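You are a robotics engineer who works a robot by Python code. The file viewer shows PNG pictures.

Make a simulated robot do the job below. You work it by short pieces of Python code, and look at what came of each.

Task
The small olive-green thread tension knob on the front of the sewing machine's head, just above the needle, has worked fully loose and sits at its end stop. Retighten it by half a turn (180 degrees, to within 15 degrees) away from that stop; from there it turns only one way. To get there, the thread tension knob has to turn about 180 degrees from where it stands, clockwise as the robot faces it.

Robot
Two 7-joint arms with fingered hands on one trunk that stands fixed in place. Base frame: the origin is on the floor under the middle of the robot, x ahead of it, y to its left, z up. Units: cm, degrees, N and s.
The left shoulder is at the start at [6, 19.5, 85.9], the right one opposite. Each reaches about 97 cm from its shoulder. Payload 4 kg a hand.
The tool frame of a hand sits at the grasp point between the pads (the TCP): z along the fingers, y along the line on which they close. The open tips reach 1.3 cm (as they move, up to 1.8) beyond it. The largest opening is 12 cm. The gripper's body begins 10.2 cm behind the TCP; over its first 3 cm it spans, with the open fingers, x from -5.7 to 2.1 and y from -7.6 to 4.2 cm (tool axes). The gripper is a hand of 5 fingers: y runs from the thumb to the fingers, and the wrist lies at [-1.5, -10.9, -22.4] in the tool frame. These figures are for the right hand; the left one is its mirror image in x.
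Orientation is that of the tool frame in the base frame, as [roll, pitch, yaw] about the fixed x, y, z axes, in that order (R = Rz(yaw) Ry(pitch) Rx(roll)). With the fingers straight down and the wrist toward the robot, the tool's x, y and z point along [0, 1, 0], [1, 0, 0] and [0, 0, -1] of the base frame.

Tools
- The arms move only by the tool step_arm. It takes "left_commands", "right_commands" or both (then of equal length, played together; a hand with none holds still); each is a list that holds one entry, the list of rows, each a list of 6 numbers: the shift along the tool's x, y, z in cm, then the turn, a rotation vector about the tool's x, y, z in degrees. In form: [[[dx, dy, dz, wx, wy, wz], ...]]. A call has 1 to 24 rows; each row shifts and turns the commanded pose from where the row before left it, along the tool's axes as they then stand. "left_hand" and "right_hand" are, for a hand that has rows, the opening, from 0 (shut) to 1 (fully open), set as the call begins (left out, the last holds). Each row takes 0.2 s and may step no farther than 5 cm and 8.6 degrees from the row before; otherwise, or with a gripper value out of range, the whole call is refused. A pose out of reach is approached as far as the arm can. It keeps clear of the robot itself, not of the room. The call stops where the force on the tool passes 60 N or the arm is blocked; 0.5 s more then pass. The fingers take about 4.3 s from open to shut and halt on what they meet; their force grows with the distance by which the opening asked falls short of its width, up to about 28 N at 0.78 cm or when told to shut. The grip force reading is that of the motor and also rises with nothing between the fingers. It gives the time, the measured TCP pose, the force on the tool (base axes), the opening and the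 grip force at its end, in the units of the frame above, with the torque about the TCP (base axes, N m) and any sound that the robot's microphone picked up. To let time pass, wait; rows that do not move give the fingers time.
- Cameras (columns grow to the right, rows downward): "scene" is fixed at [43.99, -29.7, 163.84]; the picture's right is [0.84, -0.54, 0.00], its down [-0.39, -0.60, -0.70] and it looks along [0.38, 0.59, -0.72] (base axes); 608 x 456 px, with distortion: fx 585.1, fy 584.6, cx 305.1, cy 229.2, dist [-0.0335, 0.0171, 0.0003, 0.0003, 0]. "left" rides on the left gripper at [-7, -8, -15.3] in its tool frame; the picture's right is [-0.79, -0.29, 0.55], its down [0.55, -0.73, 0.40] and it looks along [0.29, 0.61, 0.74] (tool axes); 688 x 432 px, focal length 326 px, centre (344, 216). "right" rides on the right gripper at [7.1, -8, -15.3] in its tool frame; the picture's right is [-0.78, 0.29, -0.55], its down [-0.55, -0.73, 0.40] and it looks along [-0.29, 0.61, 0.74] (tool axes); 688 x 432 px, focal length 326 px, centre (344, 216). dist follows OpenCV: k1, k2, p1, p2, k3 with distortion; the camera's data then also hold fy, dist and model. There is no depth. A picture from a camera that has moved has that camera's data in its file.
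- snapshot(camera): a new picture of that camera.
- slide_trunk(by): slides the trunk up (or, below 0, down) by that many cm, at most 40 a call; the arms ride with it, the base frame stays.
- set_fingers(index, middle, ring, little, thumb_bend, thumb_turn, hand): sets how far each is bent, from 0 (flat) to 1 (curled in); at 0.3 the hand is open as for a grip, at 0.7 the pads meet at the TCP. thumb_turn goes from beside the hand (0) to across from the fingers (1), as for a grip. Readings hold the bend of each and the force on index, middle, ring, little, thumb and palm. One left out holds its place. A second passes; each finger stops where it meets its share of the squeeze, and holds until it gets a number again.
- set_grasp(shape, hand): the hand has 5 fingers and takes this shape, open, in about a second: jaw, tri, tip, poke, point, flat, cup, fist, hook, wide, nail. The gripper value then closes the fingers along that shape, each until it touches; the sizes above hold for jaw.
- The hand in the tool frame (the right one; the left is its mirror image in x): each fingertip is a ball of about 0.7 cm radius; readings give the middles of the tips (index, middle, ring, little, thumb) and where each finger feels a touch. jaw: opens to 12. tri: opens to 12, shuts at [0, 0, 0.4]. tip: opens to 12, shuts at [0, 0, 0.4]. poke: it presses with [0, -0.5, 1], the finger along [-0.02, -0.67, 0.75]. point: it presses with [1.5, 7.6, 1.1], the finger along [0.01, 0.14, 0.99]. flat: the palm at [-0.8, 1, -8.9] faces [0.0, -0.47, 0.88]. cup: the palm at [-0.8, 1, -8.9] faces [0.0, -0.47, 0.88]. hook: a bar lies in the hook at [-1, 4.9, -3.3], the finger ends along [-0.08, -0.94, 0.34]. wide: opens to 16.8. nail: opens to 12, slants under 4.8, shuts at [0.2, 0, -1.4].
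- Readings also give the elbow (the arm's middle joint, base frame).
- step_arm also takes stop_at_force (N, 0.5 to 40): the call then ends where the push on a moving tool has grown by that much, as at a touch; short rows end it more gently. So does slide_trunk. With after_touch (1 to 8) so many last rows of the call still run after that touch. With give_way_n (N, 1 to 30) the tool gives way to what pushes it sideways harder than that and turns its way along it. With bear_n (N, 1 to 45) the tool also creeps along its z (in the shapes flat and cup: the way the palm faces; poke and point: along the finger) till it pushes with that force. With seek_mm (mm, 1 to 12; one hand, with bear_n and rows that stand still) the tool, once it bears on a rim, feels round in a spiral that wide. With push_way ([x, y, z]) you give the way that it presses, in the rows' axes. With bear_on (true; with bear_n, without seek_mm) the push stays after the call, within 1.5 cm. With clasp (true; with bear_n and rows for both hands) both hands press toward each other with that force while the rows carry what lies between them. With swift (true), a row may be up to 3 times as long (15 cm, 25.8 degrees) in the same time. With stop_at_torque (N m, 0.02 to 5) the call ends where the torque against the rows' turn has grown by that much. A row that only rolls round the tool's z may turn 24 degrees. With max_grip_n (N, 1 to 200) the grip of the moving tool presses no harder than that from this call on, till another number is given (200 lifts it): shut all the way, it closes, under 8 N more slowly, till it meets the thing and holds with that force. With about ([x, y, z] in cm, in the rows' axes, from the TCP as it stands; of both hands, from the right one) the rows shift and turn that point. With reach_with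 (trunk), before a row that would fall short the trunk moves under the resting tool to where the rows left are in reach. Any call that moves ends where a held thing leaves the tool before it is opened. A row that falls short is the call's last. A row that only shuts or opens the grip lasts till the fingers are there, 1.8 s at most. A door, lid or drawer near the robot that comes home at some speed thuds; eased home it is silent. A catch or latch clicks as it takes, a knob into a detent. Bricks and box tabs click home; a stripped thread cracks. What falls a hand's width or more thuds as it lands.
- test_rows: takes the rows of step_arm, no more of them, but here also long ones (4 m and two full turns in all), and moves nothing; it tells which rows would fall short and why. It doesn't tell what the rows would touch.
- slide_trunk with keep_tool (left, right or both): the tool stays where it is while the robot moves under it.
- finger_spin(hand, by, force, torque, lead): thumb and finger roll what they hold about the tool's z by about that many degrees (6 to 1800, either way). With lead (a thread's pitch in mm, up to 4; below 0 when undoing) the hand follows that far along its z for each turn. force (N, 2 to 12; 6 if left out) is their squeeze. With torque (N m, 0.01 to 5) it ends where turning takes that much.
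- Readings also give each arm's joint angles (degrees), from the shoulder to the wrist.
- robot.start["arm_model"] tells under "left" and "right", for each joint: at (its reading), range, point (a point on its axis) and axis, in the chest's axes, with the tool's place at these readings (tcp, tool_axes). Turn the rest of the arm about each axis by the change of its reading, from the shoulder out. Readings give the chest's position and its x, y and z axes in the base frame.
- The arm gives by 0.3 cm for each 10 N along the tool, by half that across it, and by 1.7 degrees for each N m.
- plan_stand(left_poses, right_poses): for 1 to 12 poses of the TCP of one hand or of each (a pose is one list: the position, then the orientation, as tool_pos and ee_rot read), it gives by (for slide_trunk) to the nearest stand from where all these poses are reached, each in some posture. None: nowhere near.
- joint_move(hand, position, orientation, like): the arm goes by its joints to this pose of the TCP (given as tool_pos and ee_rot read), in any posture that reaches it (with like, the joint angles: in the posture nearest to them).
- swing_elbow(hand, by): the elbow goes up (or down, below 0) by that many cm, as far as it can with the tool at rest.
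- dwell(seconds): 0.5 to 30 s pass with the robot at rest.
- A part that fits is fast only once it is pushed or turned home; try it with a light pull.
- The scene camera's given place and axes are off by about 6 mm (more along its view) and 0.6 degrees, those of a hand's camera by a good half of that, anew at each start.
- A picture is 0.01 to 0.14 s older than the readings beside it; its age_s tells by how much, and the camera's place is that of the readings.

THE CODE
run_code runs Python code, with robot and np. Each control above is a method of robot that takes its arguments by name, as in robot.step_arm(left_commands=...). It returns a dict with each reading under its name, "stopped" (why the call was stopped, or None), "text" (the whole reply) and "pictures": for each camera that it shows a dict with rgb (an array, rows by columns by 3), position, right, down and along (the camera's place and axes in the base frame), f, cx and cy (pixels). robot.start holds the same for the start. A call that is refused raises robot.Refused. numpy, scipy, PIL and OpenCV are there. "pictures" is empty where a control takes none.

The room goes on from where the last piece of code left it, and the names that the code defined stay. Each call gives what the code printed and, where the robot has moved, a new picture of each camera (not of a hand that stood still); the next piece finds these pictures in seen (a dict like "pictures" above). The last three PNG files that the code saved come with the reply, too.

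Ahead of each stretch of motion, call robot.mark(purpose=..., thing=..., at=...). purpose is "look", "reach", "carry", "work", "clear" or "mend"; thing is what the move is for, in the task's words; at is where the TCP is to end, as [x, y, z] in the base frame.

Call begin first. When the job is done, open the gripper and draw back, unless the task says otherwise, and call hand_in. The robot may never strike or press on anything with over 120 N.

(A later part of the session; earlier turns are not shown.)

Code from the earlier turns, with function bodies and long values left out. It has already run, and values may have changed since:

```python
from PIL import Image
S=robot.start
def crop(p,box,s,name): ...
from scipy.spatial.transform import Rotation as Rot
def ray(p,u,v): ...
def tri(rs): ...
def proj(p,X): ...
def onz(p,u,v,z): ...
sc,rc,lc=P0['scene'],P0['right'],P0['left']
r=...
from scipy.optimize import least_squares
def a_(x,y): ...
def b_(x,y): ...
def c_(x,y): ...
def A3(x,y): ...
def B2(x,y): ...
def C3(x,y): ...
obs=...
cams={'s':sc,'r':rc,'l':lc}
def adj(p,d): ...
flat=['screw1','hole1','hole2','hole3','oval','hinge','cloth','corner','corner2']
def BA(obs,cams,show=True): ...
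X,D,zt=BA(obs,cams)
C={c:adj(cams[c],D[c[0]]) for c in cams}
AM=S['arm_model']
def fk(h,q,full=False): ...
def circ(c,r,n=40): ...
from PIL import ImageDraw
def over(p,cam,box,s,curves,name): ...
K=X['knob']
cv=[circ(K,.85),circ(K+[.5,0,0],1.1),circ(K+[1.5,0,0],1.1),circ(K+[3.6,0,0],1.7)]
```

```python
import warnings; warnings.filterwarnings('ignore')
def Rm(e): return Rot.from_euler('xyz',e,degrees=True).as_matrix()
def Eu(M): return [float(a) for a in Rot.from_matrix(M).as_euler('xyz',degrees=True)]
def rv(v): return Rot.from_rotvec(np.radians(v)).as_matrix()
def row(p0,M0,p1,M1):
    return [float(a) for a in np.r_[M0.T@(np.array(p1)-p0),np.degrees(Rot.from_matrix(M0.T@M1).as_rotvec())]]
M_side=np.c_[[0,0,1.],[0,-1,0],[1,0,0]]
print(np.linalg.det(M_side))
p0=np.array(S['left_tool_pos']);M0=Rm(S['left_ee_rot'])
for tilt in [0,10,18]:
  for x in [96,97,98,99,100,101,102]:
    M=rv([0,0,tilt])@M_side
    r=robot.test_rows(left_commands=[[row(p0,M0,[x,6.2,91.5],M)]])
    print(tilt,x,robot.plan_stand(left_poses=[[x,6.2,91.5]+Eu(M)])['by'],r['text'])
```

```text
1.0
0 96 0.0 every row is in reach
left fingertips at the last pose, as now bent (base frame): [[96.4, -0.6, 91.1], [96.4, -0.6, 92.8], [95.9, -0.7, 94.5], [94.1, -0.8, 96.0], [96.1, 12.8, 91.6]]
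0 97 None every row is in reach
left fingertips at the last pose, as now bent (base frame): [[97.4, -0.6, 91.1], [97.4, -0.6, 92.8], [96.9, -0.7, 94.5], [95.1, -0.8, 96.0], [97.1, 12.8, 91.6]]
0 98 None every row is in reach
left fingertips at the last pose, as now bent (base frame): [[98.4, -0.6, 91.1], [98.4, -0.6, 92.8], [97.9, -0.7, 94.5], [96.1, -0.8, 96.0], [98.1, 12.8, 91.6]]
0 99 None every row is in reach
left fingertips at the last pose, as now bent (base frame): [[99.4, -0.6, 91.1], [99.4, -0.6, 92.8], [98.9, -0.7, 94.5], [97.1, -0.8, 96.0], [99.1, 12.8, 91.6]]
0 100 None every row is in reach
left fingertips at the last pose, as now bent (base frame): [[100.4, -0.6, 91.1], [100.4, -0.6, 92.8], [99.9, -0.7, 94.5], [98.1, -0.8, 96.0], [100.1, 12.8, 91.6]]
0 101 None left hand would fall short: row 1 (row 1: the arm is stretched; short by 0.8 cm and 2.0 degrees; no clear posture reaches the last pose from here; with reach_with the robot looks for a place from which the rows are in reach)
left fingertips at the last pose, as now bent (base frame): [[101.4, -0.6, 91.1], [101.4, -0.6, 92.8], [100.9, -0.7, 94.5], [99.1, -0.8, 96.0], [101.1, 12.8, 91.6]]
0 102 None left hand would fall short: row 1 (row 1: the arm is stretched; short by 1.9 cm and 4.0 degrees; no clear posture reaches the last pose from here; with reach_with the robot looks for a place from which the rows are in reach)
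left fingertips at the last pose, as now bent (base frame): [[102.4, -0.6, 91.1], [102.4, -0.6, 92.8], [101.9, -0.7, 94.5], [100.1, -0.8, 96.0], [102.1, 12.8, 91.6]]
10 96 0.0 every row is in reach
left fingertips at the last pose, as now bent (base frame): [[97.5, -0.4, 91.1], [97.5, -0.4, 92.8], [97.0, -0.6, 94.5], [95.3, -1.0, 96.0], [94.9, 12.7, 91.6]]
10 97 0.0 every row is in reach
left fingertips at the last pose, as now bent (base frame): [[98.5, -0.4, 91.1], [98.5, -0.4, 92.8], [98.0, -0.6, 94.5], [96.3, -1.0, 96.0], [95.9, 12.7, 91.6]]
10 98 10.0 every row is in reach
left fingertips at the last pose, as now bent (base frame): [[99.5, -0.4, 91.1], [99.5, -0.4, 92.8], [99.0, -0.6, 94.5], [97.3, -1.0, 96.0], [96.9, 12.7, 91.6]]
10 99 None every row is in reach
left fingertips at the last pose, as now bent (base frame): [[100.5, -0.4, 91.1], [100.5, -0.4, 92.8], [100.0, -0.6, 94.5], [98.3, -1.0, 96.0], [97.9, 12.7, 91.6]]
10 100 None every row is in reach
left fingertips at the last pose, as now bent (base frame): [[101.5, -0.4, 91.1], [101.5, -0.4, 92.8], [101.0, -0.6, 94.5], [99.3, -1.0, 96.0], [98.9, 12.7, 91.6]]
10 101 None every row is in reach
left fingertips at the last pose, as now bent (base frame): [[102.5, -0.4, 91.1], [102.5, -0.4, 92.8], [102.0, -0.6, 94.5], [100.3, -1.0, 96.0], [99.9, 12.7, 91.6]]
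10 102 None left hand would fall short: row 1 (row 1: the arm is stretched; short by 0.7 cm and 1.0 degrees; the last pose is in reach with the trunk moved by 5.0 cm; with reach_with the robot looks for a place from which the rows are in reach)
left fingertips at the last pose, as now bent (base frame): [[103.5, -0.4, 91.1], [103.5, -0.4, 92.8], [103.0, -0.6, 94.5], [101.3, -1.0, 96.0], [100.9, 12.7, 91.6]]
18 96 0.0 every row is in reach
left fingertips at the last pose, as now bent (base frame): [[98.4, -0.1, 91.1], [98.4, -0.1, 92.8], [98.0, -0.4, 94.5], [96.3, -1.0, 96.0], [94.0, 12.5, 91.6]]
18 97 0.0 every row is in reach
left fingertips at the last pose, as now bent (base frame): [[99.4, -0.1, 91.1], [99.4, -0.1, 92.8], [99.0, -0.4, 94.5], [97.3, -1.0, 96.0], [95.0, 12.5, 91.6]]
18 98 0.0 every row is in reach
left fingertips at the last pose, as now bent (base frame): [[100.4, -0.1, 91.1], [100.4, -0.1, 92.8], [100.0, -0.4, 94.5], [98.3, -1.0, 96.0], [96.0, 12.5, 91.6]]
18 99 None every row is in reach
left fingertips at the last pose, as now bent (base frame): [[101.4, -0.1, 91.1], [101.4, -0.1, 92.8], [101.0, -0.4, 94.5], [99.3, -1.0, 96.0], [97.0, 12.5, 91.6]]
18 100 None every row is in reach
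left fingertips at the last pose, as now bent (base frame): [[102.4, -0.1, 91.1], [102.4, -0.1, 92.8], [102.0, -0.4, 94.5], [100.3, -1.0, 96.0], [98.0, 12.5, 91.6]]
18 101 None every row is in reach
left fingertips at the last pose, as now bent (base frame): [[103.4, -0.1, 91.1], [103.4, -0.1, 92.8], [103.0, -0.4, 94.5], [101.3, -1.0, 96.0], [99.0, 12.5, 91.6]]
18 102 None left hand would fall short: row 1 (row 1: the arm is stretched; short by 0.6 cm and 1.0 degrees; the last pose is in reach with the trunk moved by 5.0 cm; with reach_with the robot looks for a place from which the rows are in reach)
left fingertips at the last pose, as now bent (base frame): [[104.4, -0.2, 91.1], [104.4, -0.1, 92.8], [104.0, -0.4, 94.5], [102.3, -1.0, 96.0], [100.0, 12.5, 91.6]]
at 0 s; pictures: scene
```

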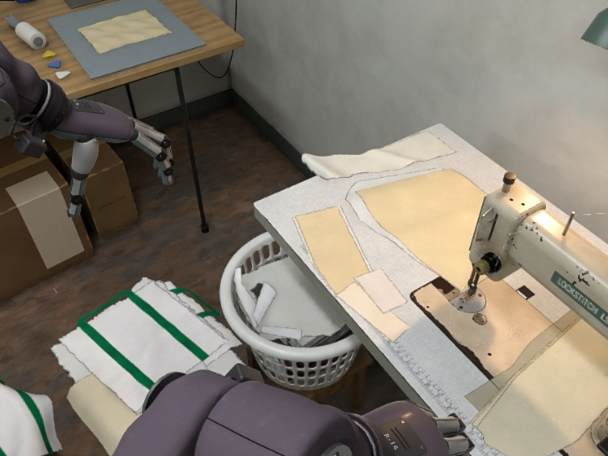

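```python
def Mk(phi,th): return rv([phi,0,0])@rv([0,0,th])@M_side
def ik(p,M,q0,chest):
    lo,hi=np.array(AM['left']['range']).T
    def res(q):
        T,R=fk('left',q)
        return np.r_[(T+chest-p)*10,np.degrees(Rot.from_matrix(R.T@M).as_rotvec())*3,(q-q0)*0.02]
    s=least_squares(res,np.clip(q0,lo+.1,hi-.1),bounds=(lo,hi));return s.x,np.linalg.norm(s.fun[:3])/10
def path(p0,M0,p1,M1,n,ease=True):
    w=Rot.from_matrix(M0.T@M1).as_rotvec()
    v=np.minimum(np.minimum(np.arange(1,n+1),np.arange(n,0,-1)),3.) if ease else np.ones(n)
    ss=np.cumsum(v)/v.sum()
    return [(p0+(np.array(p1)-p0)*s,M0@Rot.from_rotvec(w*s).as_matrix()) for s in ss]
def rows_of(p0,M0,poses):
    out=[]
    for p,M in poses: out.append(row(p0,M0,p,M));p0,M0=p,M
    return out
ch=np.array(S['chest position'])+[0,0,5.5]
q=np.array(S['left_joint angles'])
pa=p0+[0,0,5.5]
print(np.degrees(Rot.from_matrix(M0.T@Mk(-55,10)).magnitude()))
for p,M in path(pa,M0,[92,6.2,91.5],Mk(-55,10),12,False)+[(np.array([100.3,6.2,91.5]),Mk(f,10)) for f in range(-55,50,15)]:
    q,e=ik(p,M,q,ch);T,R,pts=fk('left',q,True)
    cam=dict(position=p+M@[-7,-8,-15.3],right=M@[-.79,-.29,.55],down=M@[.55,-.73,.4],along=M@[.29,.61,.74],f=326,cx=344,cy=216)
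    print(p.round(1),q.round(0),round(e,2),'wrist',(pts[5]+ch).round(0),'cam',cam['position'].round(0),proj(cam,K).round(0))
```

```text
86.09462031802165
[ 58.1  32.5 112.7] [ -5.  -0.   6.  86. -28.  55.   7.] 0.0 wrist [ 45.  33. 134.] cam [ 48.  25. 127.] [482.  36.]
[ 61.2  30.1 110.8] [ -5.  -0.   6.  94. -35.  42.  13.] 0.0 wrist [ 46.  31. 130.] cam [ 50.  23. 123.] [484.  64.]
[ 64.3  27.7 108.9] [ -6.   1.   6. 102. -47.  30.  23.] 0.0 wrist [ 47.  28. 127.] cam [ 51.  20. 120.] [488.  91.]
[ 67.4  25.3 106.9] [ -6.   3.   3. 109. -74.  18.  46.] 0.0 wrist [ 48.  26. 123.] cam [ 53.  18. 116.] [491. 115.]
[ 70.4  22.9 105. ] [  11.    7.   14.  110. -126.   12.   91.] 0.0 wrist [ 49.  23. 118.] cam [ 55.  16. 112.] [493. 139.]
[ 73.5  20.5 103.1] [  24.   15.   28.  107. -154.   19.  112.] 0.0 wrist [ 51.  21. 114.] cam [ 57.  14. 108.] [494. 162.]
[ 76.6  18.1 101.2] [  34.   26.   43.  106. -164.   30.  108.] 0.0 wrist [ 53.  19. 110.] cam [ 59.  12. 104.] [493. 185.]
[79.7 15.8 99.2] [  45.   69.   83.  103. -164.   50.   57.] 0.1 wrist [ 56.  18. 106.] cam [ 62.  10. 100.] [488. 207.]
[82.8 13.4 97.3] [  41.   88.   95.   96. -164.   47.   31.] 0.55 wrist [ 59.  18. 104.] cam [65.  8. 95.] [479. 229.]
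[85.8 11.  95.4] [  28.  118.  125.   91. -164.   38.  -15.] 0.73 wrist [62. 19. 97.] cam [68.  6. 91.] [463. 252.]
[88.9  8.6 93.4] [  26.  118.  122.   81. -164.   23.  -19.] 0.87 wrist [66. 17. 93.] cam [72.  5. 87.] [439. 275.]
[92.   6.2 91.5] [  22.  118.  121.   69. -164.    6.  -24.] 1.0 wrist [70. 15. 88.] cam [76.  3. 83.] [406. 299.]
[100.3   6.2  91.5] [   1.  109.  138.   32. -155.  -10.  -43.] 0.0 wrist [76. 11. 87.] cam [84.  3. 83.] [357. 291.]
[100.3   6.2  91.5] [   5.  107.  124.   33. -158.   -7.  -42.] 0.0 wrist [76. 12. 88.] cam [84.  6. 83.] [357. 291.]
[100.3   6.2  91.5] [   9.  103.  108.   35. -158.   -4.  -40.] 0.0 wrist [76. 13. 90.] cam [84.  8. 83.] [357. 290.]
[100.3   6.2  91.5] [  11.   96.   90.   36. -155.   -2.  -38.] 0.0 wrist [76. 13. 92.] cam [84. 10. 84.] [357. 290.]
[100.3   6.2  91.5] [  11.   89.   69.   37. -149.   -1.  -36.] 0.0 wrist [76. 13. 94.] cam [84. 12. 85.] [357. 290.]
[100.3   6.2  91.5] [   8.   81.   47.   38. -141.   -1.  -35.] 0.0 wrist [76. 12. 95.] cam [84. 14. 87.] [357. 290.]
[100.3   6.2  91.5] [   1.   76.   21.   37. -134.   -4.  -31.] 0.0 wrist [76. 11. 97.] cam [84. 14. 89.] [357. 290.]
at 0 s; pictures: none, as the robot has not moved
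```

```python
for dz in [0,5.5]:
  ch=np.array(S['chest position'])+[0,0,dz]
  q=np.array([-10,50,0,60,20,-40,-40.])
  for p,M in [(np.array([x,6.2,91.5]),Mk(-55,10)) for x in (90,94,98)]+[(np.array([100.3,6.2,91.5]),Mk(f,10)) for f in range(-55,50,15)]:
    q,e=ik(p,M,q,ch);T,R,pts=fk('left',q,True)
    if p[0]==90: qpre=q.copy()
    print(dz,p.round(1),q.round(0),round(e,2),'elbow',(pts[3]+ch).round(0),'wrist',(pts[5]+ch).round(0))
qs=np.array(S['left_joint angles'])
for s in np.linspace(0,1,11):
    T,R=fk('left',qs+(qpre-qs)*s);print((T+ch).round(1),(T+ch+R@[0,7.7,1.2]).round(1),(T+ch+R@[-7,-8,-15.3]).round(1))
```

```text
0 [90.   6.2 91.5] [-18.  54.  -7.  78.  -8. -58. -46.] 0.0 elbow [ 36.  17. 105.] wrist [66. 11. 87.]
0 [94.   6.2 91.5] [-16.  61.  -6.  65. -10. -52. -44.] 0.0 elbow [ 37.  16. 102.] wrist [70. 11. 87.]
0 [98.   6.2 91.5] [-14.  69.  -4.  48. -13. -44. -42.] 0.0 elbow [39. 15. 97.] wrist [74. 11. 87.]
0 [100.3   6.2  91.5] [-12.  78.  -2.  31. -18. -36. -39.] 0.0 elbow [41. 14. 92.] wrist [76. 11. 87.]
0 [100.3   6.2  91.5] [-13.  76.  -7.  34. -25. -33. -41.] 0.0 elbow [40. 14. 93.] wrist [76. 12. 88.]
0 [100.3   6.2  91.5] [-14.  74. -13.  37. -32. -30. -44.] 0.0 elbow [40. 14. 94.] wrist [76. 13. 90.]
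0 [100.3   6.2  91.5] [-15.  73. -18.  38. -41. -27. -45.] 0.0 elbow [40. 14. 95.] wrist [76. 13. 92.]
0 [100.3   6.2  91.5] [-16.  73. -22.  39. -52. -24. -44.] 0.0 elbow [40. 14. 95.] wrist [76. 13. 94.]
0 [100.3   6.2  91.5] [-17.  73. -28.  38. -65. -21. -40.] 0.0 elbow [40. 14. 96.] wrist [76. 12. 95.]
0 [100.3   6.2  91.5] [-18.  74. -36.  36. -81. -20. -31.] 0.0 elbow [40. 14. 95.] wrist [76. 11. 97.]
5.5 [90.   6.2 91.5] [-17.  60.  -8.  77.  -9. -63. -45.] 0.0 elbow [ 37.  16. 108.] wrist [66. 11. 87.]
5.5 [94.   6.2 91.5] [-15.  66.  -7.  64. -10. -57. -43.] 0.0 elbow [ 39.  16. 105.] wrist [70. 11. 87.]
5.5 [98.   6.2 91.5] [-12.  74.  -5.  47. -13. -48. -41.] 0.0 elbow [40. 15. 99.] wrist [74. 11. 87.]
5.5 [100.3   6.2  91.5] [-10.  83.  -3.  30. -18. -40. -38.] 0.0 elbow [41. 14. 94.] wrist [76. 11. 87.]
5.5 [100.3   6.2  91.5] [-11.  80.  -9.  34. -23. -38. -42.] 0.0 elbow [41. 14. 96.] wrist [76. 12. 88.]
5.5 [100.3   6.2  91.5] [-13.  79. -14.  37. -29. -35. -46.] 0.0 elbow [41. 14. 97.] wrist [76. 13. 90.]
5.5 [100.3   6.2  91.5] [-14.  77. -20.  39. -35. -31. -49.] 0.0 elbow [40. 14. 98.] wrist [76. 13. 92.]
5.5 [100.3   6.2  91.5] [-16.  77. -25.  40. -42. -27. -52.] 0.0 elbow [40. 13. 99.] wrist [76. 13. 94.]
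5.5 [100.3   6.2  91.5] [-18.  76. -29.  41. -51. -23. -53.] 0.0 elbow [40. 13. 99.] wrist [76. 12. 95.]
5.5 [100.3   6.2  91.5] [-19.  76. -34.  41. -63. -19. -51.] 0.0 elbow [ 40.  12. 100.] wrist [76. 11. 97.]
[ 54.8  34.8 114.8] [ 62.5  34.8 113.7] [ 46.8  27.7 130.1]
[ 62.2  32.  112.5] [ 70.   31.2 112.3] [ 51.6  25.7 126.4]
[ 69.   28.9 110.1] [ 76.5  27.3 110.9] [ 56.   23.5 122.3]
[ 74.9  25.6 107.7] [ 82.1  23.4 109.5] [ 59.9  21.  117.8]
[ 79.9  22.3 105.4] [ 86.7  19.5 108.1] [ 63.5  18.4 113.1]
[ 84.1  19.  103. ] [ 90.3  15.8 106.5] [ 66.5  15.7 108.2]
[ 87.3  15.8 100.7] [ 92.8  12.3 104.9] [ 69.   13.  103.2]
[89.5 12.9 98.3] [ 94.3   9.2 103.2] [71.  10.4 98.1]
[90.7 10.3 96. ] [ 94.7   6.4 101.4] [72.5  7.9 93. ]
[90.9  8.1 93.8] [94.1  4.  99.5] [73.3  5.5 88. ]
[90.   6.2 91.5] [92.5  2.  97.5] [73.5  3.5 83.2]
at 0 s; pictures: none, as the robot has not moved
```

```python
robot.mark(purpose="reach",thing="thread tension knob",at=[91,6.2,91.5])
r=robot.slide_trunk(by=5.5)
r=robot.set_grasp(shape='tip',hand='left')
r=robot.joint_move(hand='left',position=[91,6.2,91.5],orientation=Eu(Mk(-55,10)),like=[float(a) for a in qpre])
print(r['text']); R1=r
```

```text
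Traceback (most recent call last):
  File "code9", line 5, in <module>
    r=robot.joint_move(hand='left',position=[91,6.2,91.5],orientation=Eu(Mk(-55,10)),like=[float(a) for a in qpre])
Refused: it found no way there; nothing moved
at 2 s; pictures: scene, right, left
```

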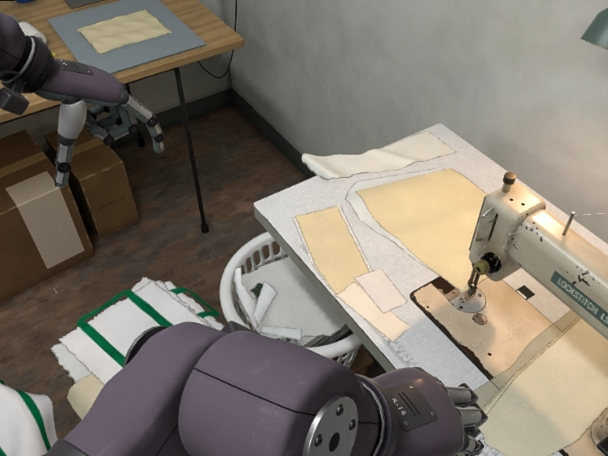

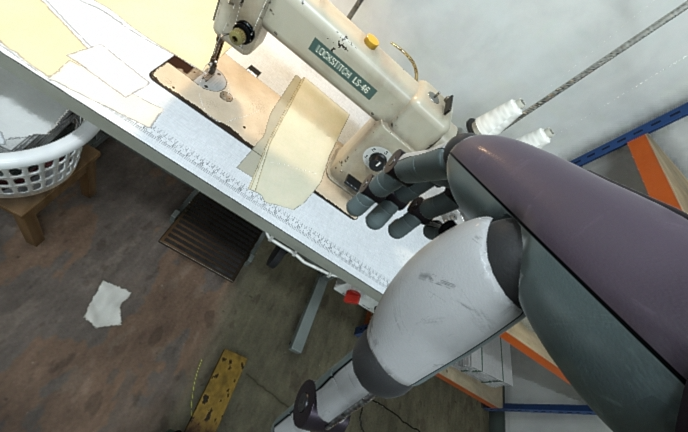

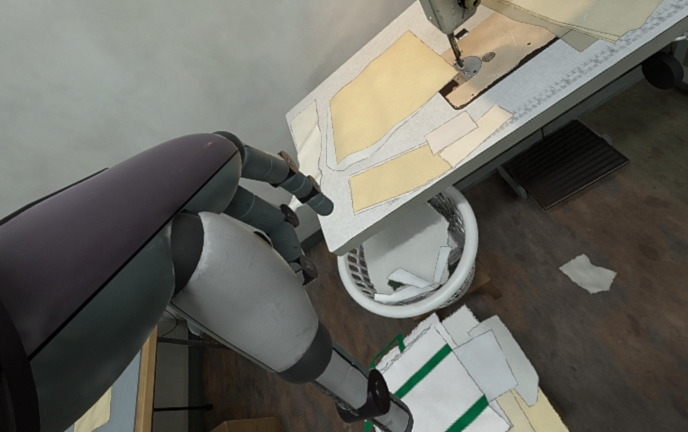

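```python
print(r['text']); P1=dict(seen)
ch=np.array(r['chest position'])
pc=np.array(r['left_tool_pos']);Mc=Rm(r['left_ee_rot'])
qs=np.array(r['left_joint angles'])
qpre,e=ik(np.array([91,6.2,91.5]),Mk(-55,10),qpre,ch)
n=22
v=np.minimum(np.minimum(np.arange(1,n+1),np.arange(n,0,-1)),3.);ss=np.cumsum(v)/v.sum()
poses=[]
for s in ss:
    T,R=fk('left',qs+(qpre-qs)*s);poses.append((T+ch,Rot.from_matrix(R).as_matrix()))
poses[-1]=(np.array([91,6.2,91.5]),Mk(-55,10))
rows=rows_of(pc,Mc,poses)
print(np.round(rows,1))
print(robot.test_rows(left_commands=[rows])['text'])
crop(P1['right'],(200,0,320,110),8,'b.png');crop(P1['left'],(410,0,530,110),8,'c.png')
```

```text
clock: 2.1
left_tool_pos: [54.93, 34.74, 114.75]
left_ee_rot: [-180.0, 0.0, 90.0]
left_force: [0.2, -0.4, -0.1]
left_moment: [-0.01, -0.03, -0.01]
left_opening: 12.01
left_finger_force: 0.1
left_shape: tip
left_bend: [0.3, 0.9, 0.93, 0.94, 0.3, 0.97]
left_finger forces: [0.0, 0.0, 0.0, 0.0, 0.1, 0.0]
left_fingertips: [[0.01, 6.65, 0.45], [0.86, -0.67, -5.01], [2.41, -1.15, -6.25], [3.82, -1.21, -6.85], [-0.06, -6.68, 0.1]]
left_joint angles: [-1.6, 0.7, 7.3, 77.2, -23.3, 67.6, 4.4]
left_elbow: [10.42, 30.91, 124.85]
right_tool_pos: [61.07, -15.33, 112.17]
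right_ee_rot: [-179.9, -0.1, 90.0]
right_force: [-0.5, -0.2, 0.4]
right_moment: [-0.01, -0.01, -0.01]
right_opening: 11.96
right_finger_force: 0.1
right_shape: jaw
right_bend: [0.3, 0.3, 0.3, 0.3, 0.3, 0.97]
right_finger forces: [0.1, 0.0, 0.0, 0.0, 0.1, 0.0]
right_fingertips: [[0.61, 6.67, 0.51], [-1.07, 6.67, 0.56], [-2.78, 6.81, 0.05], [-4.35, 6.87, -1.82], [-0.04, -6.72, 0.2]]
right_joint angles: [-31.7, 12.8, -4.8, 79.4, -34.1, 63.9, 29.3]
right_elbow: [15.97, -25.41, 124.97]
trunk travel left (down, up): [-33.6, 25.4]
chest position: [0.14, 0.01, 91.38]
chest axes: [[1.0, 0.0, -0.0015], [0.0, 1.0, -0.0004], [0.0015, 0.0004, 1.0]]
[[-0.3  1.1  0.2 -1.2  0.2  1.1]
 [-0.8  2.5  0.8 -2.5  0.3  2.2]
 [-1.1  3.7  1.4 -3.8  0.6  3.1]
 [-1.1  3.5  1.6 -3.8  0.6  2.8]
 [-1.   3.2  1.8 -3.8  0.8  2.6]
 [-1.   3.   2.  -3.9  0.9  2.4]
 [-1.   2.7  2.1 -3.9  1.   2.2]
 [-1.   2.4  2.1 -3.9  1.2  2. ]
 [-1.   2.1  2.2 -3.8  1.3  1.8]
 [-1.1  1.8  2.2 -3.8  1.5  1.7]
 [-1.2  1.5  2.1 -3.8  1.6  1.5]
 [-1.2  1.2  2.  -3.7  1.8  1.4]
 [-1.3  0.9  1.9 -3.7  2.   1.2]
 [-1.4  0.7  1.7 -3.6  2.2  1.1]
 [-1.4  0.4  1.5 -3.5  2.3  1. ]
 [-1.5  0.2  1.3 -3.4  2.5  0.9]
 [-1.6  0.   1.  -3.4  2.6  0.8]
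 [-1.6 -0.1  0.7 -3.3  2.8  0.7]
 [-1.6 -0.3  0.3 -3.2  2.9  0.7]
 [-1.6 -0.4 -0.  -3.1  3.   0.6]
 [-1.  -0.3 -0.2 -2.   2.1  0.4]
 [-0.5 -0.2 -0.2 -1.   1.1  0.2]]
every row is in reach
left fingertips at the last pose, as now bent (base frame): [[92.6, 2.5, 96.9], [85.9, 6.9, 92.2], [84.6, 8.2, 92.9], [84.0, 9.3, 93.7], [89.9, 10.0, 86.1]]
at 2 s; pictures: scene, b.png, c.png
```

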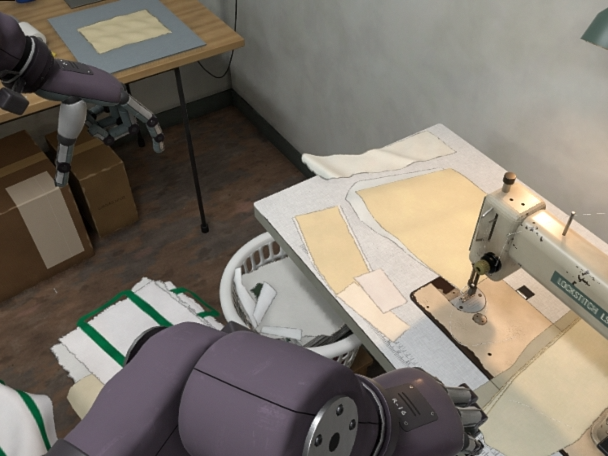

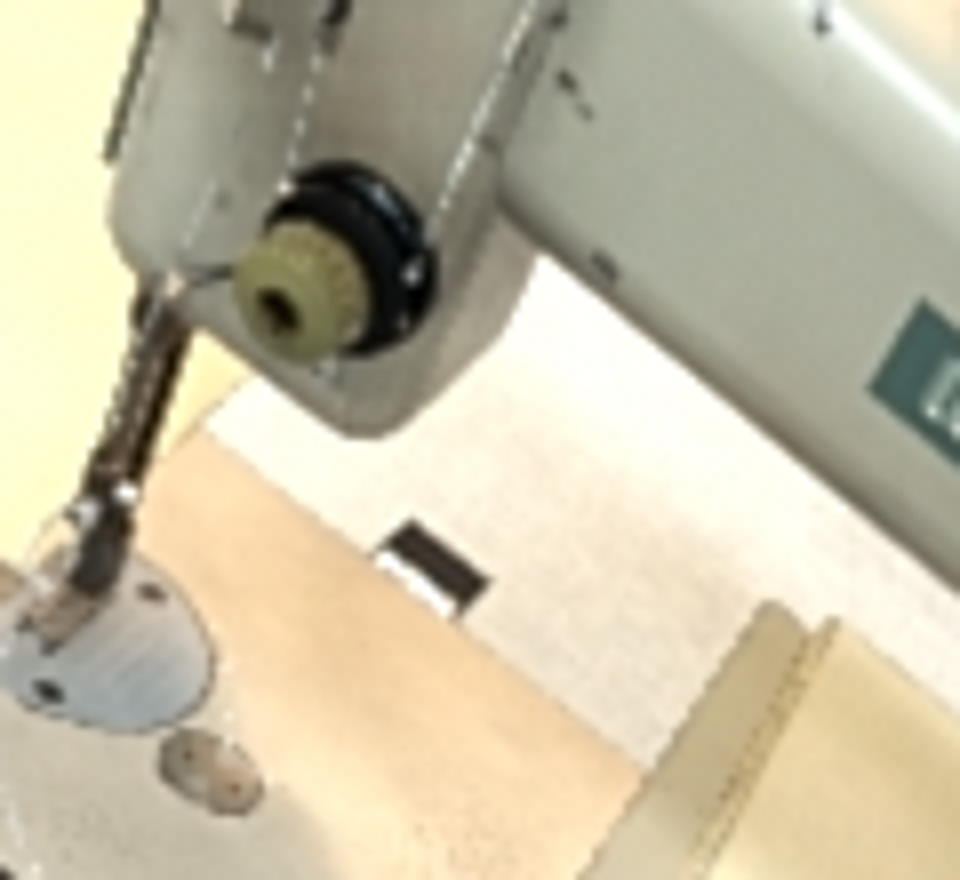

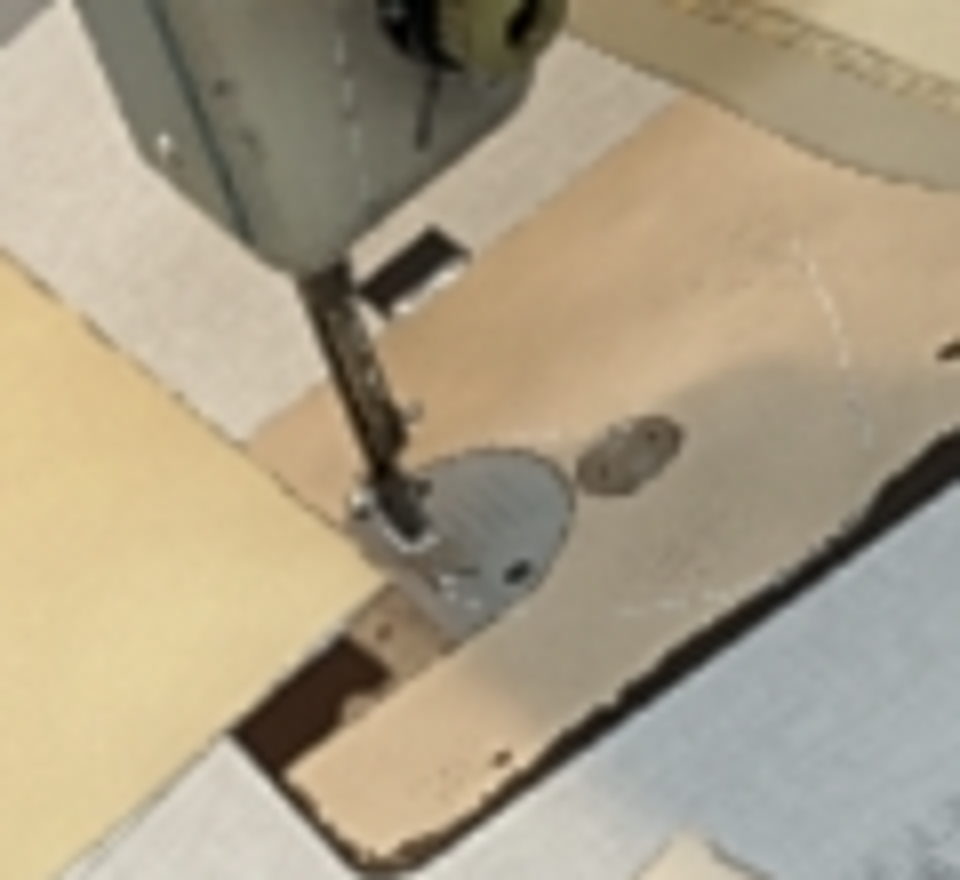

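```python
robot.mark(purpose="reach",thing="thread tension knob",at=[91,6.2,91.5])
r=robot.step_arm(left_commands=[rows],left_hand=0.42)
def show(r):
    print('stopped',r['stopped']);print('\n'.join(l for l in r['text'].split('\n') if not l.startswith('right_')))
show(r);R2=r;P2=r['pictures']
print({a:b for a,b in P2['left'].items() if a!='rgb'})
u=proj(P2['left'],K).astype(int);print(u)
crop(P2['left'],(u[0]-50,u[1]-50,u[0]+50,u[1]+50),9,'c.png')
```

```text
stopped None
clock: 7.9
left_tool_pos: [90.94, 6.25, 91.43]
left_ee_rot: [99.9, -35.0, 90.2]
left_force: [-0.1, -0.4, 1.0]
left_moment: [0.0, 0.01, -0.02]
left_opening: 5.05
left_finger_force: 0.1
left_shape: tip
left_bend: [0.53, 0.93, 0.95, 0.96, 0.54, 1.0]
left_finger forces: [0.0, 0.0, 0.1, 0.0, 0.1, 0.0]
left_fingertips: [[0.02, 3.24, 0.47], [0.8, -0.76, -5.63], [2.41, -1.11, -6.58], [3.73, -1.03, -7.37], [-0.07, -3.3, 0.42]]
left_joint angles: [-20.6, 62.3, -15.1, 74.2, -5.7, -62.8, -40.3]
left_elbow: [36.76, 13.71, 107.65]
left joints allow a turn about the tool's z of: [280.0, -360.0]
trunk travel left (down, up): [-33.6, 25.4]
chest position: [0.27, -0.17, 91.36]
chest axes: [[1.0, 0.0, -0.0024], [0.0, 1.0, 0.0004], [0.0024, -0.0004, 1.0]]
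Traceback (most recent call last):
  File "code11", line 7, in <module>
    print({a:b for a,b in P2['left'].items() if a!='rgb'})
                          ~~^^^^^^^^
KeyError: 'left'
at 8 s; pictures: scene, left
```

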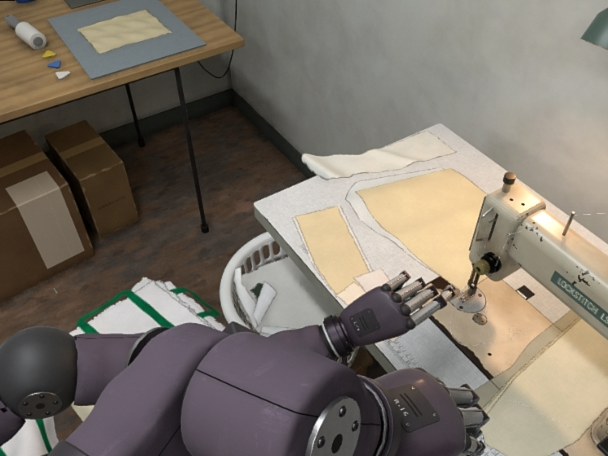

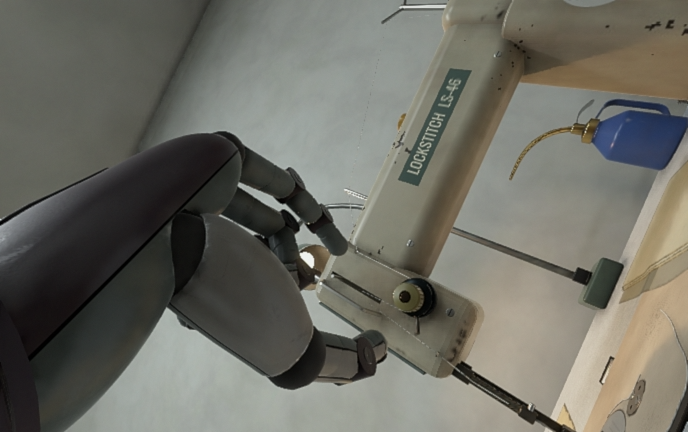

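```python
P2=dict(seen)
def snap(c,n=1):
    ps=[robot.snapshot(camera=c)['pictures'][c] for i in range(n)]
    p=dict(ps[-1]);p['rgb']=np.mean([np.asarray(a['rgb'],float) for a in ps],0);return p
L2=snap('left',6)
print({a:b for a,b in L2.items() if a!='rgb'})
u=proj(L2,K);print(u,proj(adj(L2,D['l']),K))
crop(L2,(380,265,450,330),14,'c.png')
crop(L2,(560,330,688,432),8,'a.png')
crop(L2,(290,210,470,400),5,'b.png')
```

```text
{'position': array([74.48,  3.35, 83.13]), 'right': array([ 0.4904, -0.4231, -0.7618]), 'down': array([ 0.2611,  0.9054, -0.3347]), 'along': array([ 0.8314, -0.0348,  0.5546]), 'f': 325.8, 'cx': 344.0, 'cy': 216.0, 'age_s': 0.03}
[409.06001229 298.2856539 ] [407.10884422 295.78657199]
at 8 s; pictures: c.png, a.png, b.png
```

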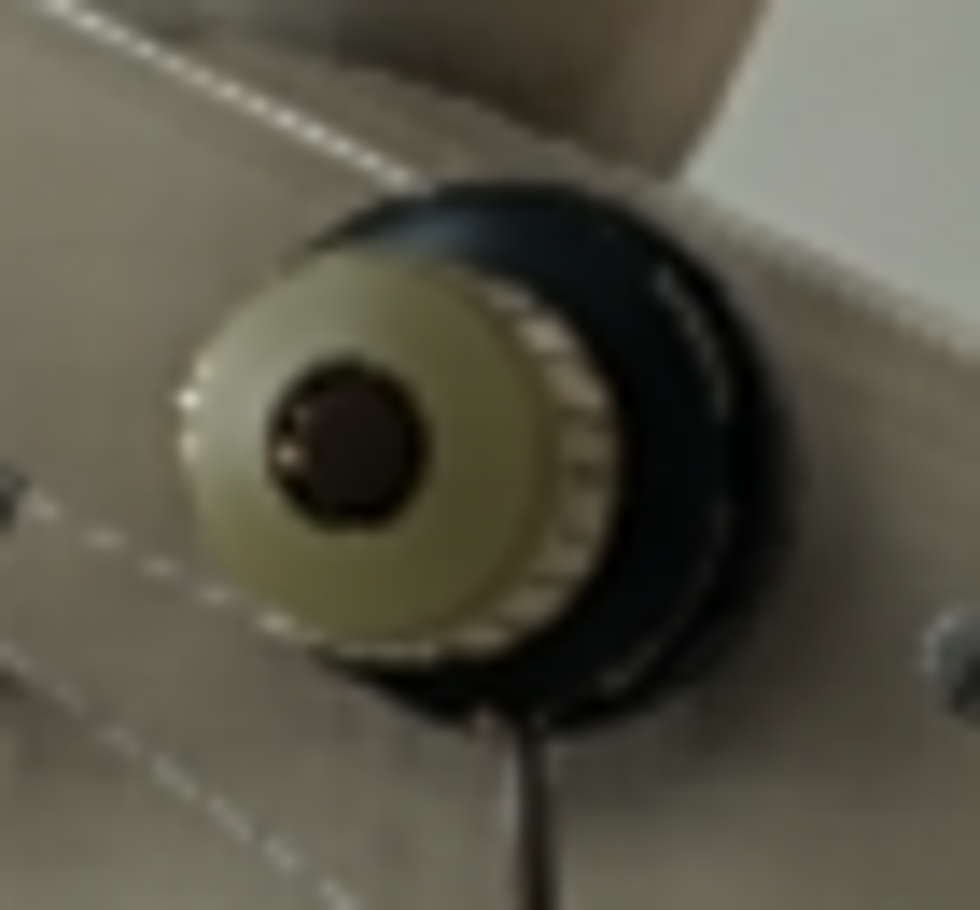

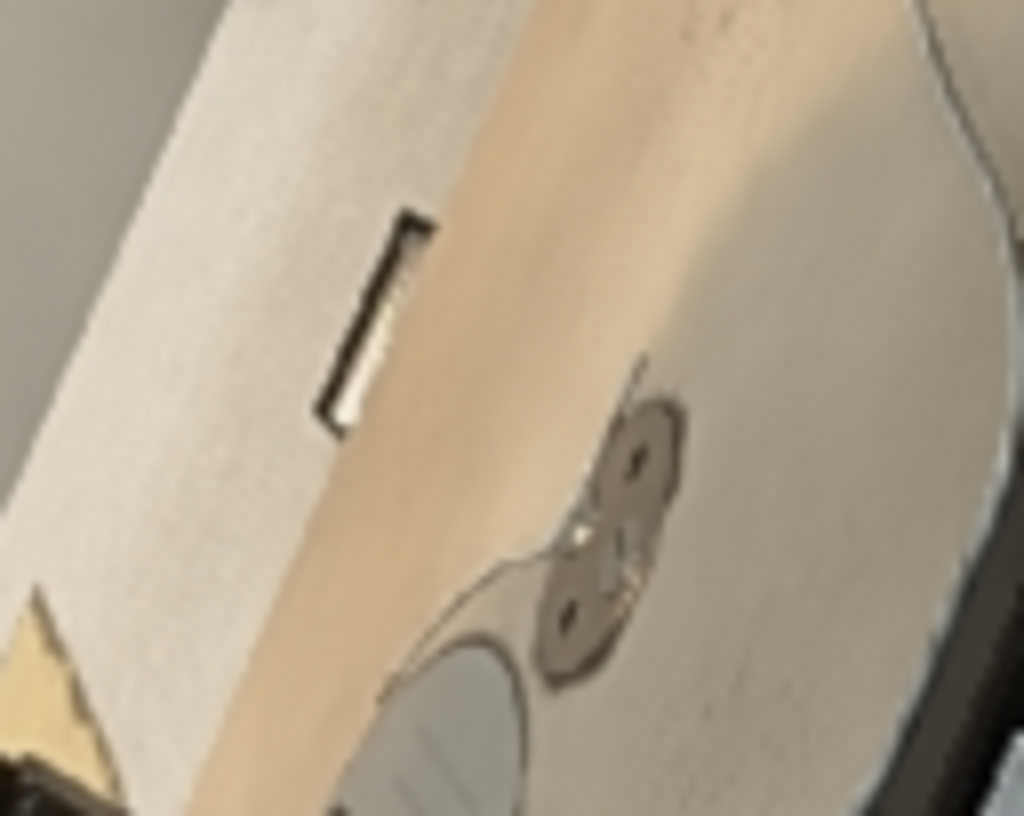

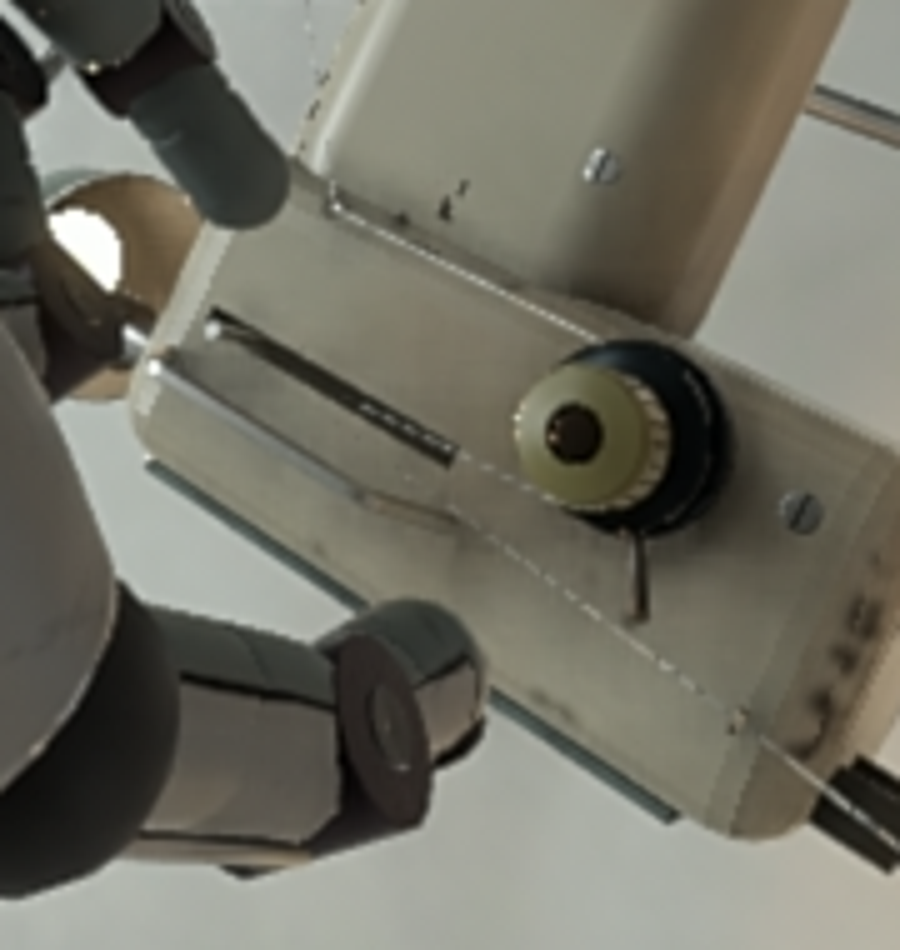

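```python
cams.update({'r1':P1['right'],'l1':P1['left'],'l2':L2})
obs['knob'].update({'l2':(404.36,296.2),'r1':(200+277/8-.5,309/8-.5),'l1':(410+520/8-.5,22/8-.5)})
obs['oval'].update({'l2':(560+605/8-.5,330+541/8-.5),'r1':(200+211/8-.5,773/8-.5),'l1':(410+630/8-.5,455/8-.5)})
obs['hinge'].update({'l2':(560+313/8-.5,330+410/8-.5),'r1':(200+412/8-.5,520/8-.5)})
obs['screw1'].update({'r1':(200+47/8-.5,690/8-.5),'l1':(410+517/8-.5,572/8-.5)})
obs['hole1'].update({'l1':(410+502/8-.5,758/8-.5)})
obs['hole3'].update({'l1':(410+385/8-.5,632/8-.5)})
obs['hscrew']={'l2':(290+801/5-.5,210+513/5-.5),'r':(225+420/16-.5,308/16-.5)}
obs['ascrew']={'l2':(290+601/5-.5,210+166/5-.5),'r':(200+711/8-.5,28/8-.5),'r1':(200+604/8-.5,267/8-.5),'s':(440+717/9-.5,220+402/9-.5)}
X,D,zt=BA(obs,cams)
C={c:adj(cams[c],D[c[0]]) for c in cams}
K=X['knob']
print({c:(proj(C[c],K)-uv).round(2) for c,uv in obs['knob'].items()})
def tips(r): return np.array(r['left_tool_pos'])+np.array(r['left_fingertips'])@Rm(r['left_ee_rot']).T
def ball(cam,c,rad):
    d=c-cam['position'];d/=np.linalg.norm(d);a=np.cross(d,[0,0,1]);a/=np.linalg.norm(a);b=np.cross(d,a)
    t=np.linspace(0,2*np.pi,30);return c+rad*(np.outer(np.cos(t),a)+np.outer(np.sin(t),b))
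cv=[circ(K,.48),circ(K+[.5,0,0],1.1),circ(K+[1.4,0,0],1.2)]
over(L2,C['l2'],(380,265,450,330),14,cv,'c.png')
over(sc,C['s'],(460,240,520,290),16,cv,'a.png')
over(L2,C['l2'],(290,210,470,400),5,[ball(C['l2'],t,.7) for t in tips(R2)[[0,4]]],'b.png')
```

```text
cost 34.89534430340182 [ 2.400e-01 -1.500e-01 -6.000e-02 -2.000e-01 -2.000e-01  2.300e-01
  6.000e-02 -2.000e-01  2.000e-02  3.300e-01 -2.400e-01  1.400e-01
  2.000e-01  2.600e-01 -9.000e-02 -2.800e-01  4.000e-02 -2.500e-01
  7.623e+01]
screw1 [103.04   9.19  76.27] [0.21 0.17 0.15]
hole1 [97.95 12.64 76.27] [0.19 0.17 0.14]
hole2 [100.13  -0.98  76.32] [0.2  0.17 0.15]
hole3 [104.28  12.45  76.26] [0.21 0.18 0.15]
oval [104.06   5.37  76.23] [0.22 0.17 0.13]
hinge [116.88   6.41  76.1 ] [0.25 0.18 0.14]
cloth [90.95 -4.51 76.25] [0.2  0.18 0.17]
corner [84.7  54.45 76.27] [0.26 0.29 0.24]
corner2 [138.66  54.63  76.14] [0.49 0.35 0.24]
knob [100.52   6.5   91.44] [0.15 0.16 0.13]
hscrew [103.86   6.18  88.47] [0.18 0.17 0.13]
ascrew [104.32   2.17  94.43] [0.15 0.17 0.13]
{'s': array([0.37, 0.16]), 'r': array([ 0.2, -0.1]), 'l2': array([-0.12,  0.42]), 'r1': array([-0.24, -0.08]), 'l1': array([ 0.58, -0.23])}
at 8 s; pictures: c.png, a.png, b.png
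```

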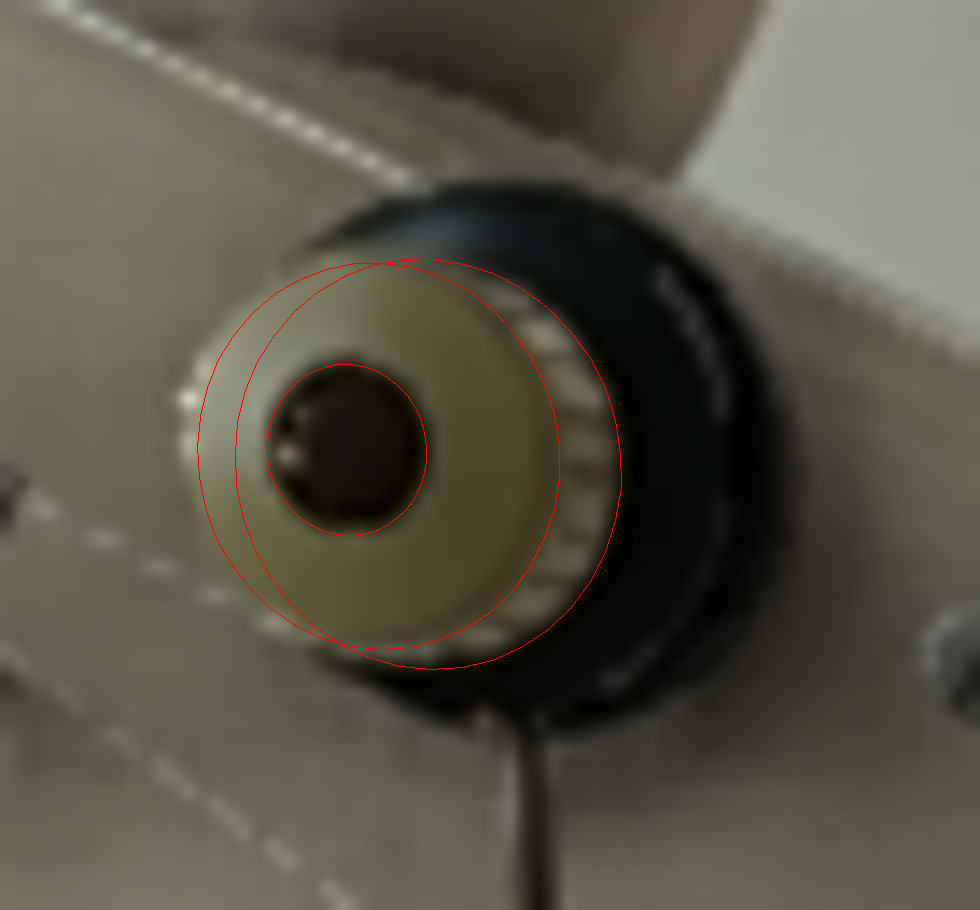

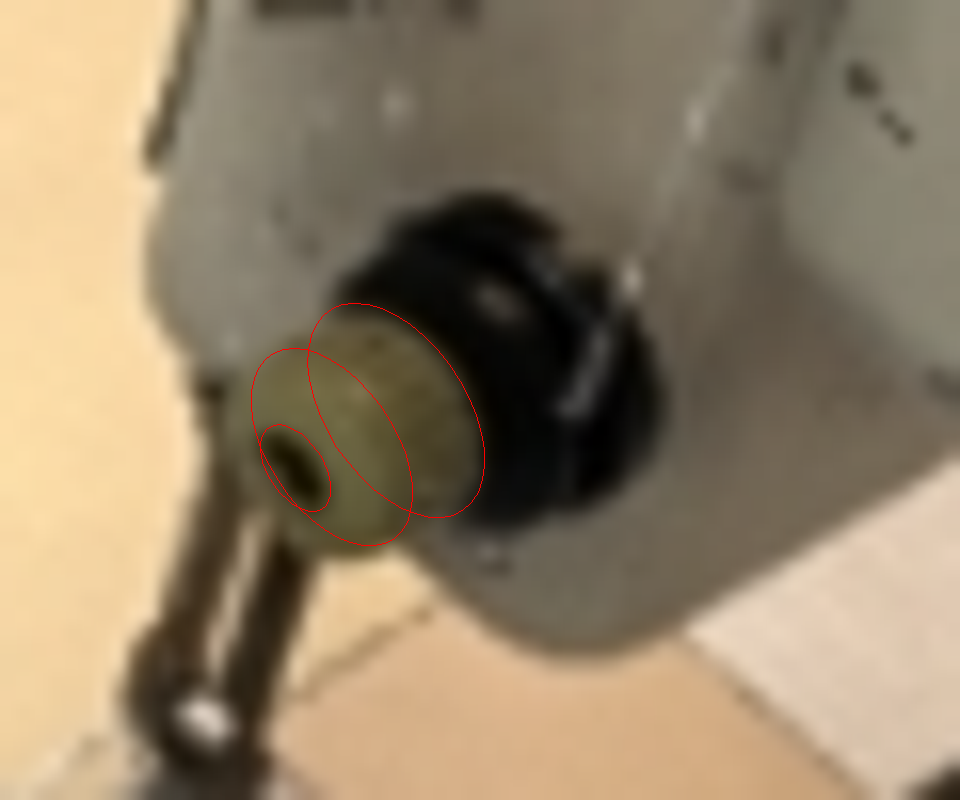

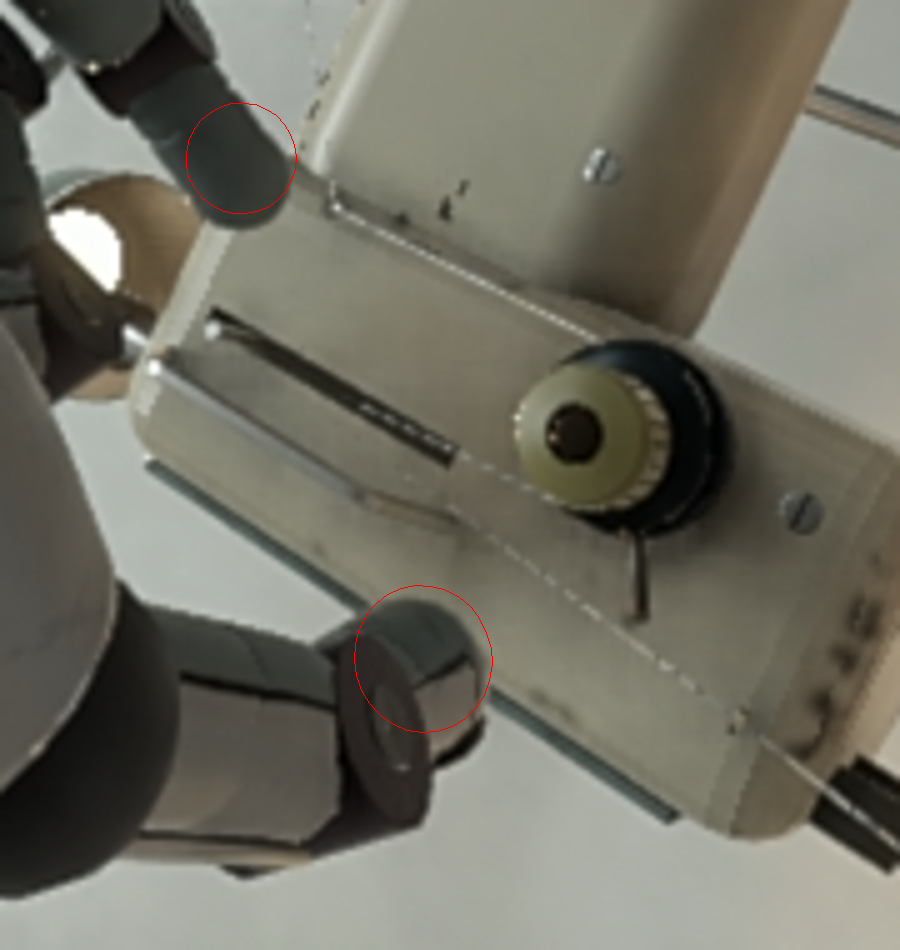

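```python
known=[('l2',tips(R2)[0],(290+240/5-.5,210+177/5-.5),1.2),('l2',tips(R2)[4],(290+415/5-.5,210+670/5-.5),1.5)]
def BA2(obs,cams,known,show=True):
    names=list(obs); X0=[tri([ray(cams[c],*uv) for c,uv in obs[k].items()])[0] for k in names]
    hc=[c for c in cams if c!='s'];nh=len(hc)
    def unpack(v):
        D={'s':v[0:6],'r':v[6:12],'l':v[12:18]}; zt=v[18]; off=v[19]
        E=dict(zip(hc,v[20:20+6*nh].reshape(-1,6)));E['s']=np.zeros(6)
        X=v[20+6*nh:].reshape(-1,3)
        C={c:adj(cams[c],D[c[0]]+E[c]) for c in cams}
        for c in C: C[c]['cx']=C[c]['cx']+off;C[c]['cy']=C[c]['cy']+off
        return D,zt,off,E,X,C
    def res(v):
        D,zt,off,E,X,C=unpack(v)
        r=list(D['s']/[.4,.4,.7,.4,.4,.4])+list(D['r']/[.22,.22,.35,.22,.22,.22])+list(D['l']/[.22,.22,.35,.22,.22,.22])+[(off+.25)/.3]
        for c in hc:r+=list(E[c]/[.04,.04,.04,.07,.07,.07])
        for k,x in zip(names,X):
            for c,uv in obs[k].items(): r+=list((proj(C[c],x)-uv)/(0.7 if k[0] in 'ca' or k=='hscrew' else .35))
            if k in flat: r.append((x[2]-zt)/.1)
        for c,x,uv,s in known:r+=list((proj(C[c],x)-uv)/s)
        return np.array(r)
    s=least_squares(res,np.r_[np.zeros(18),76,0,np.zeros(6*nh),np.ravel(X0)])
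    sd=np.sqrt(np.diag(np.linalg.inv(s.jac.T@s.jac)))[20+6*nh:].reshape(-1,3)
    D,zt,off,E,X,C=unpack(s.x);X=dict(zip(names,X))
    print('cost',s.cost,{k:v.round(2).tolist() for k,v in D.items()},zt,off)
    for i,k in enumerate(names):
        if k in('knob','hscrew'):print(k,X[k].round(2),sd[i].round(2))
    return X,D,C
X,D,C=BA2(obs,cams,known);K=X['knob']
SC=snap('scene',8);RC=snap('right',8)
def gam(p,g=.55):
    q=dict(p);q['rgb']=255*(np.asarray(p['rgb'],float)/255)**g;return q
cv=[circ(K+[-.1,0,0],.8),circ(K+[.5,0,0],1.2),circ(K+[1.25,0,0],1.2),circ(K+[2.0,0,0],1.6),circ(K+[3.2,0,0],1.7)]
over(gam(SC),C['s'],(465,245,510,285),22,cv,'a.png')
over(gam(RC),C['r1'],(222,14,262,52),22,cv,'b.png')
over(gam(L2),C['l2'],(380,265,450,330),14,cv,'c.png')
```

```text
cost 12.437803063796673 {'s': [0.15, 0.06, -0.21, -0.08, -0.04, 0.14], 'r': [0.11, -0.21, 0.03, 0.36, -0.09, 0.14], 'l': [0.27, 0.08, -0.19, -0.23, -0.13, -0.18]} 76.15226972928066 -0.16990344706276905
knob [100.63   6.34  91.54] [0.15 0.06 0.08]
hscrew [104.03   6.03  88.54] [0.23 0.08 0.09]
at 8 s; pictures: a.png, b.png, c.png
```

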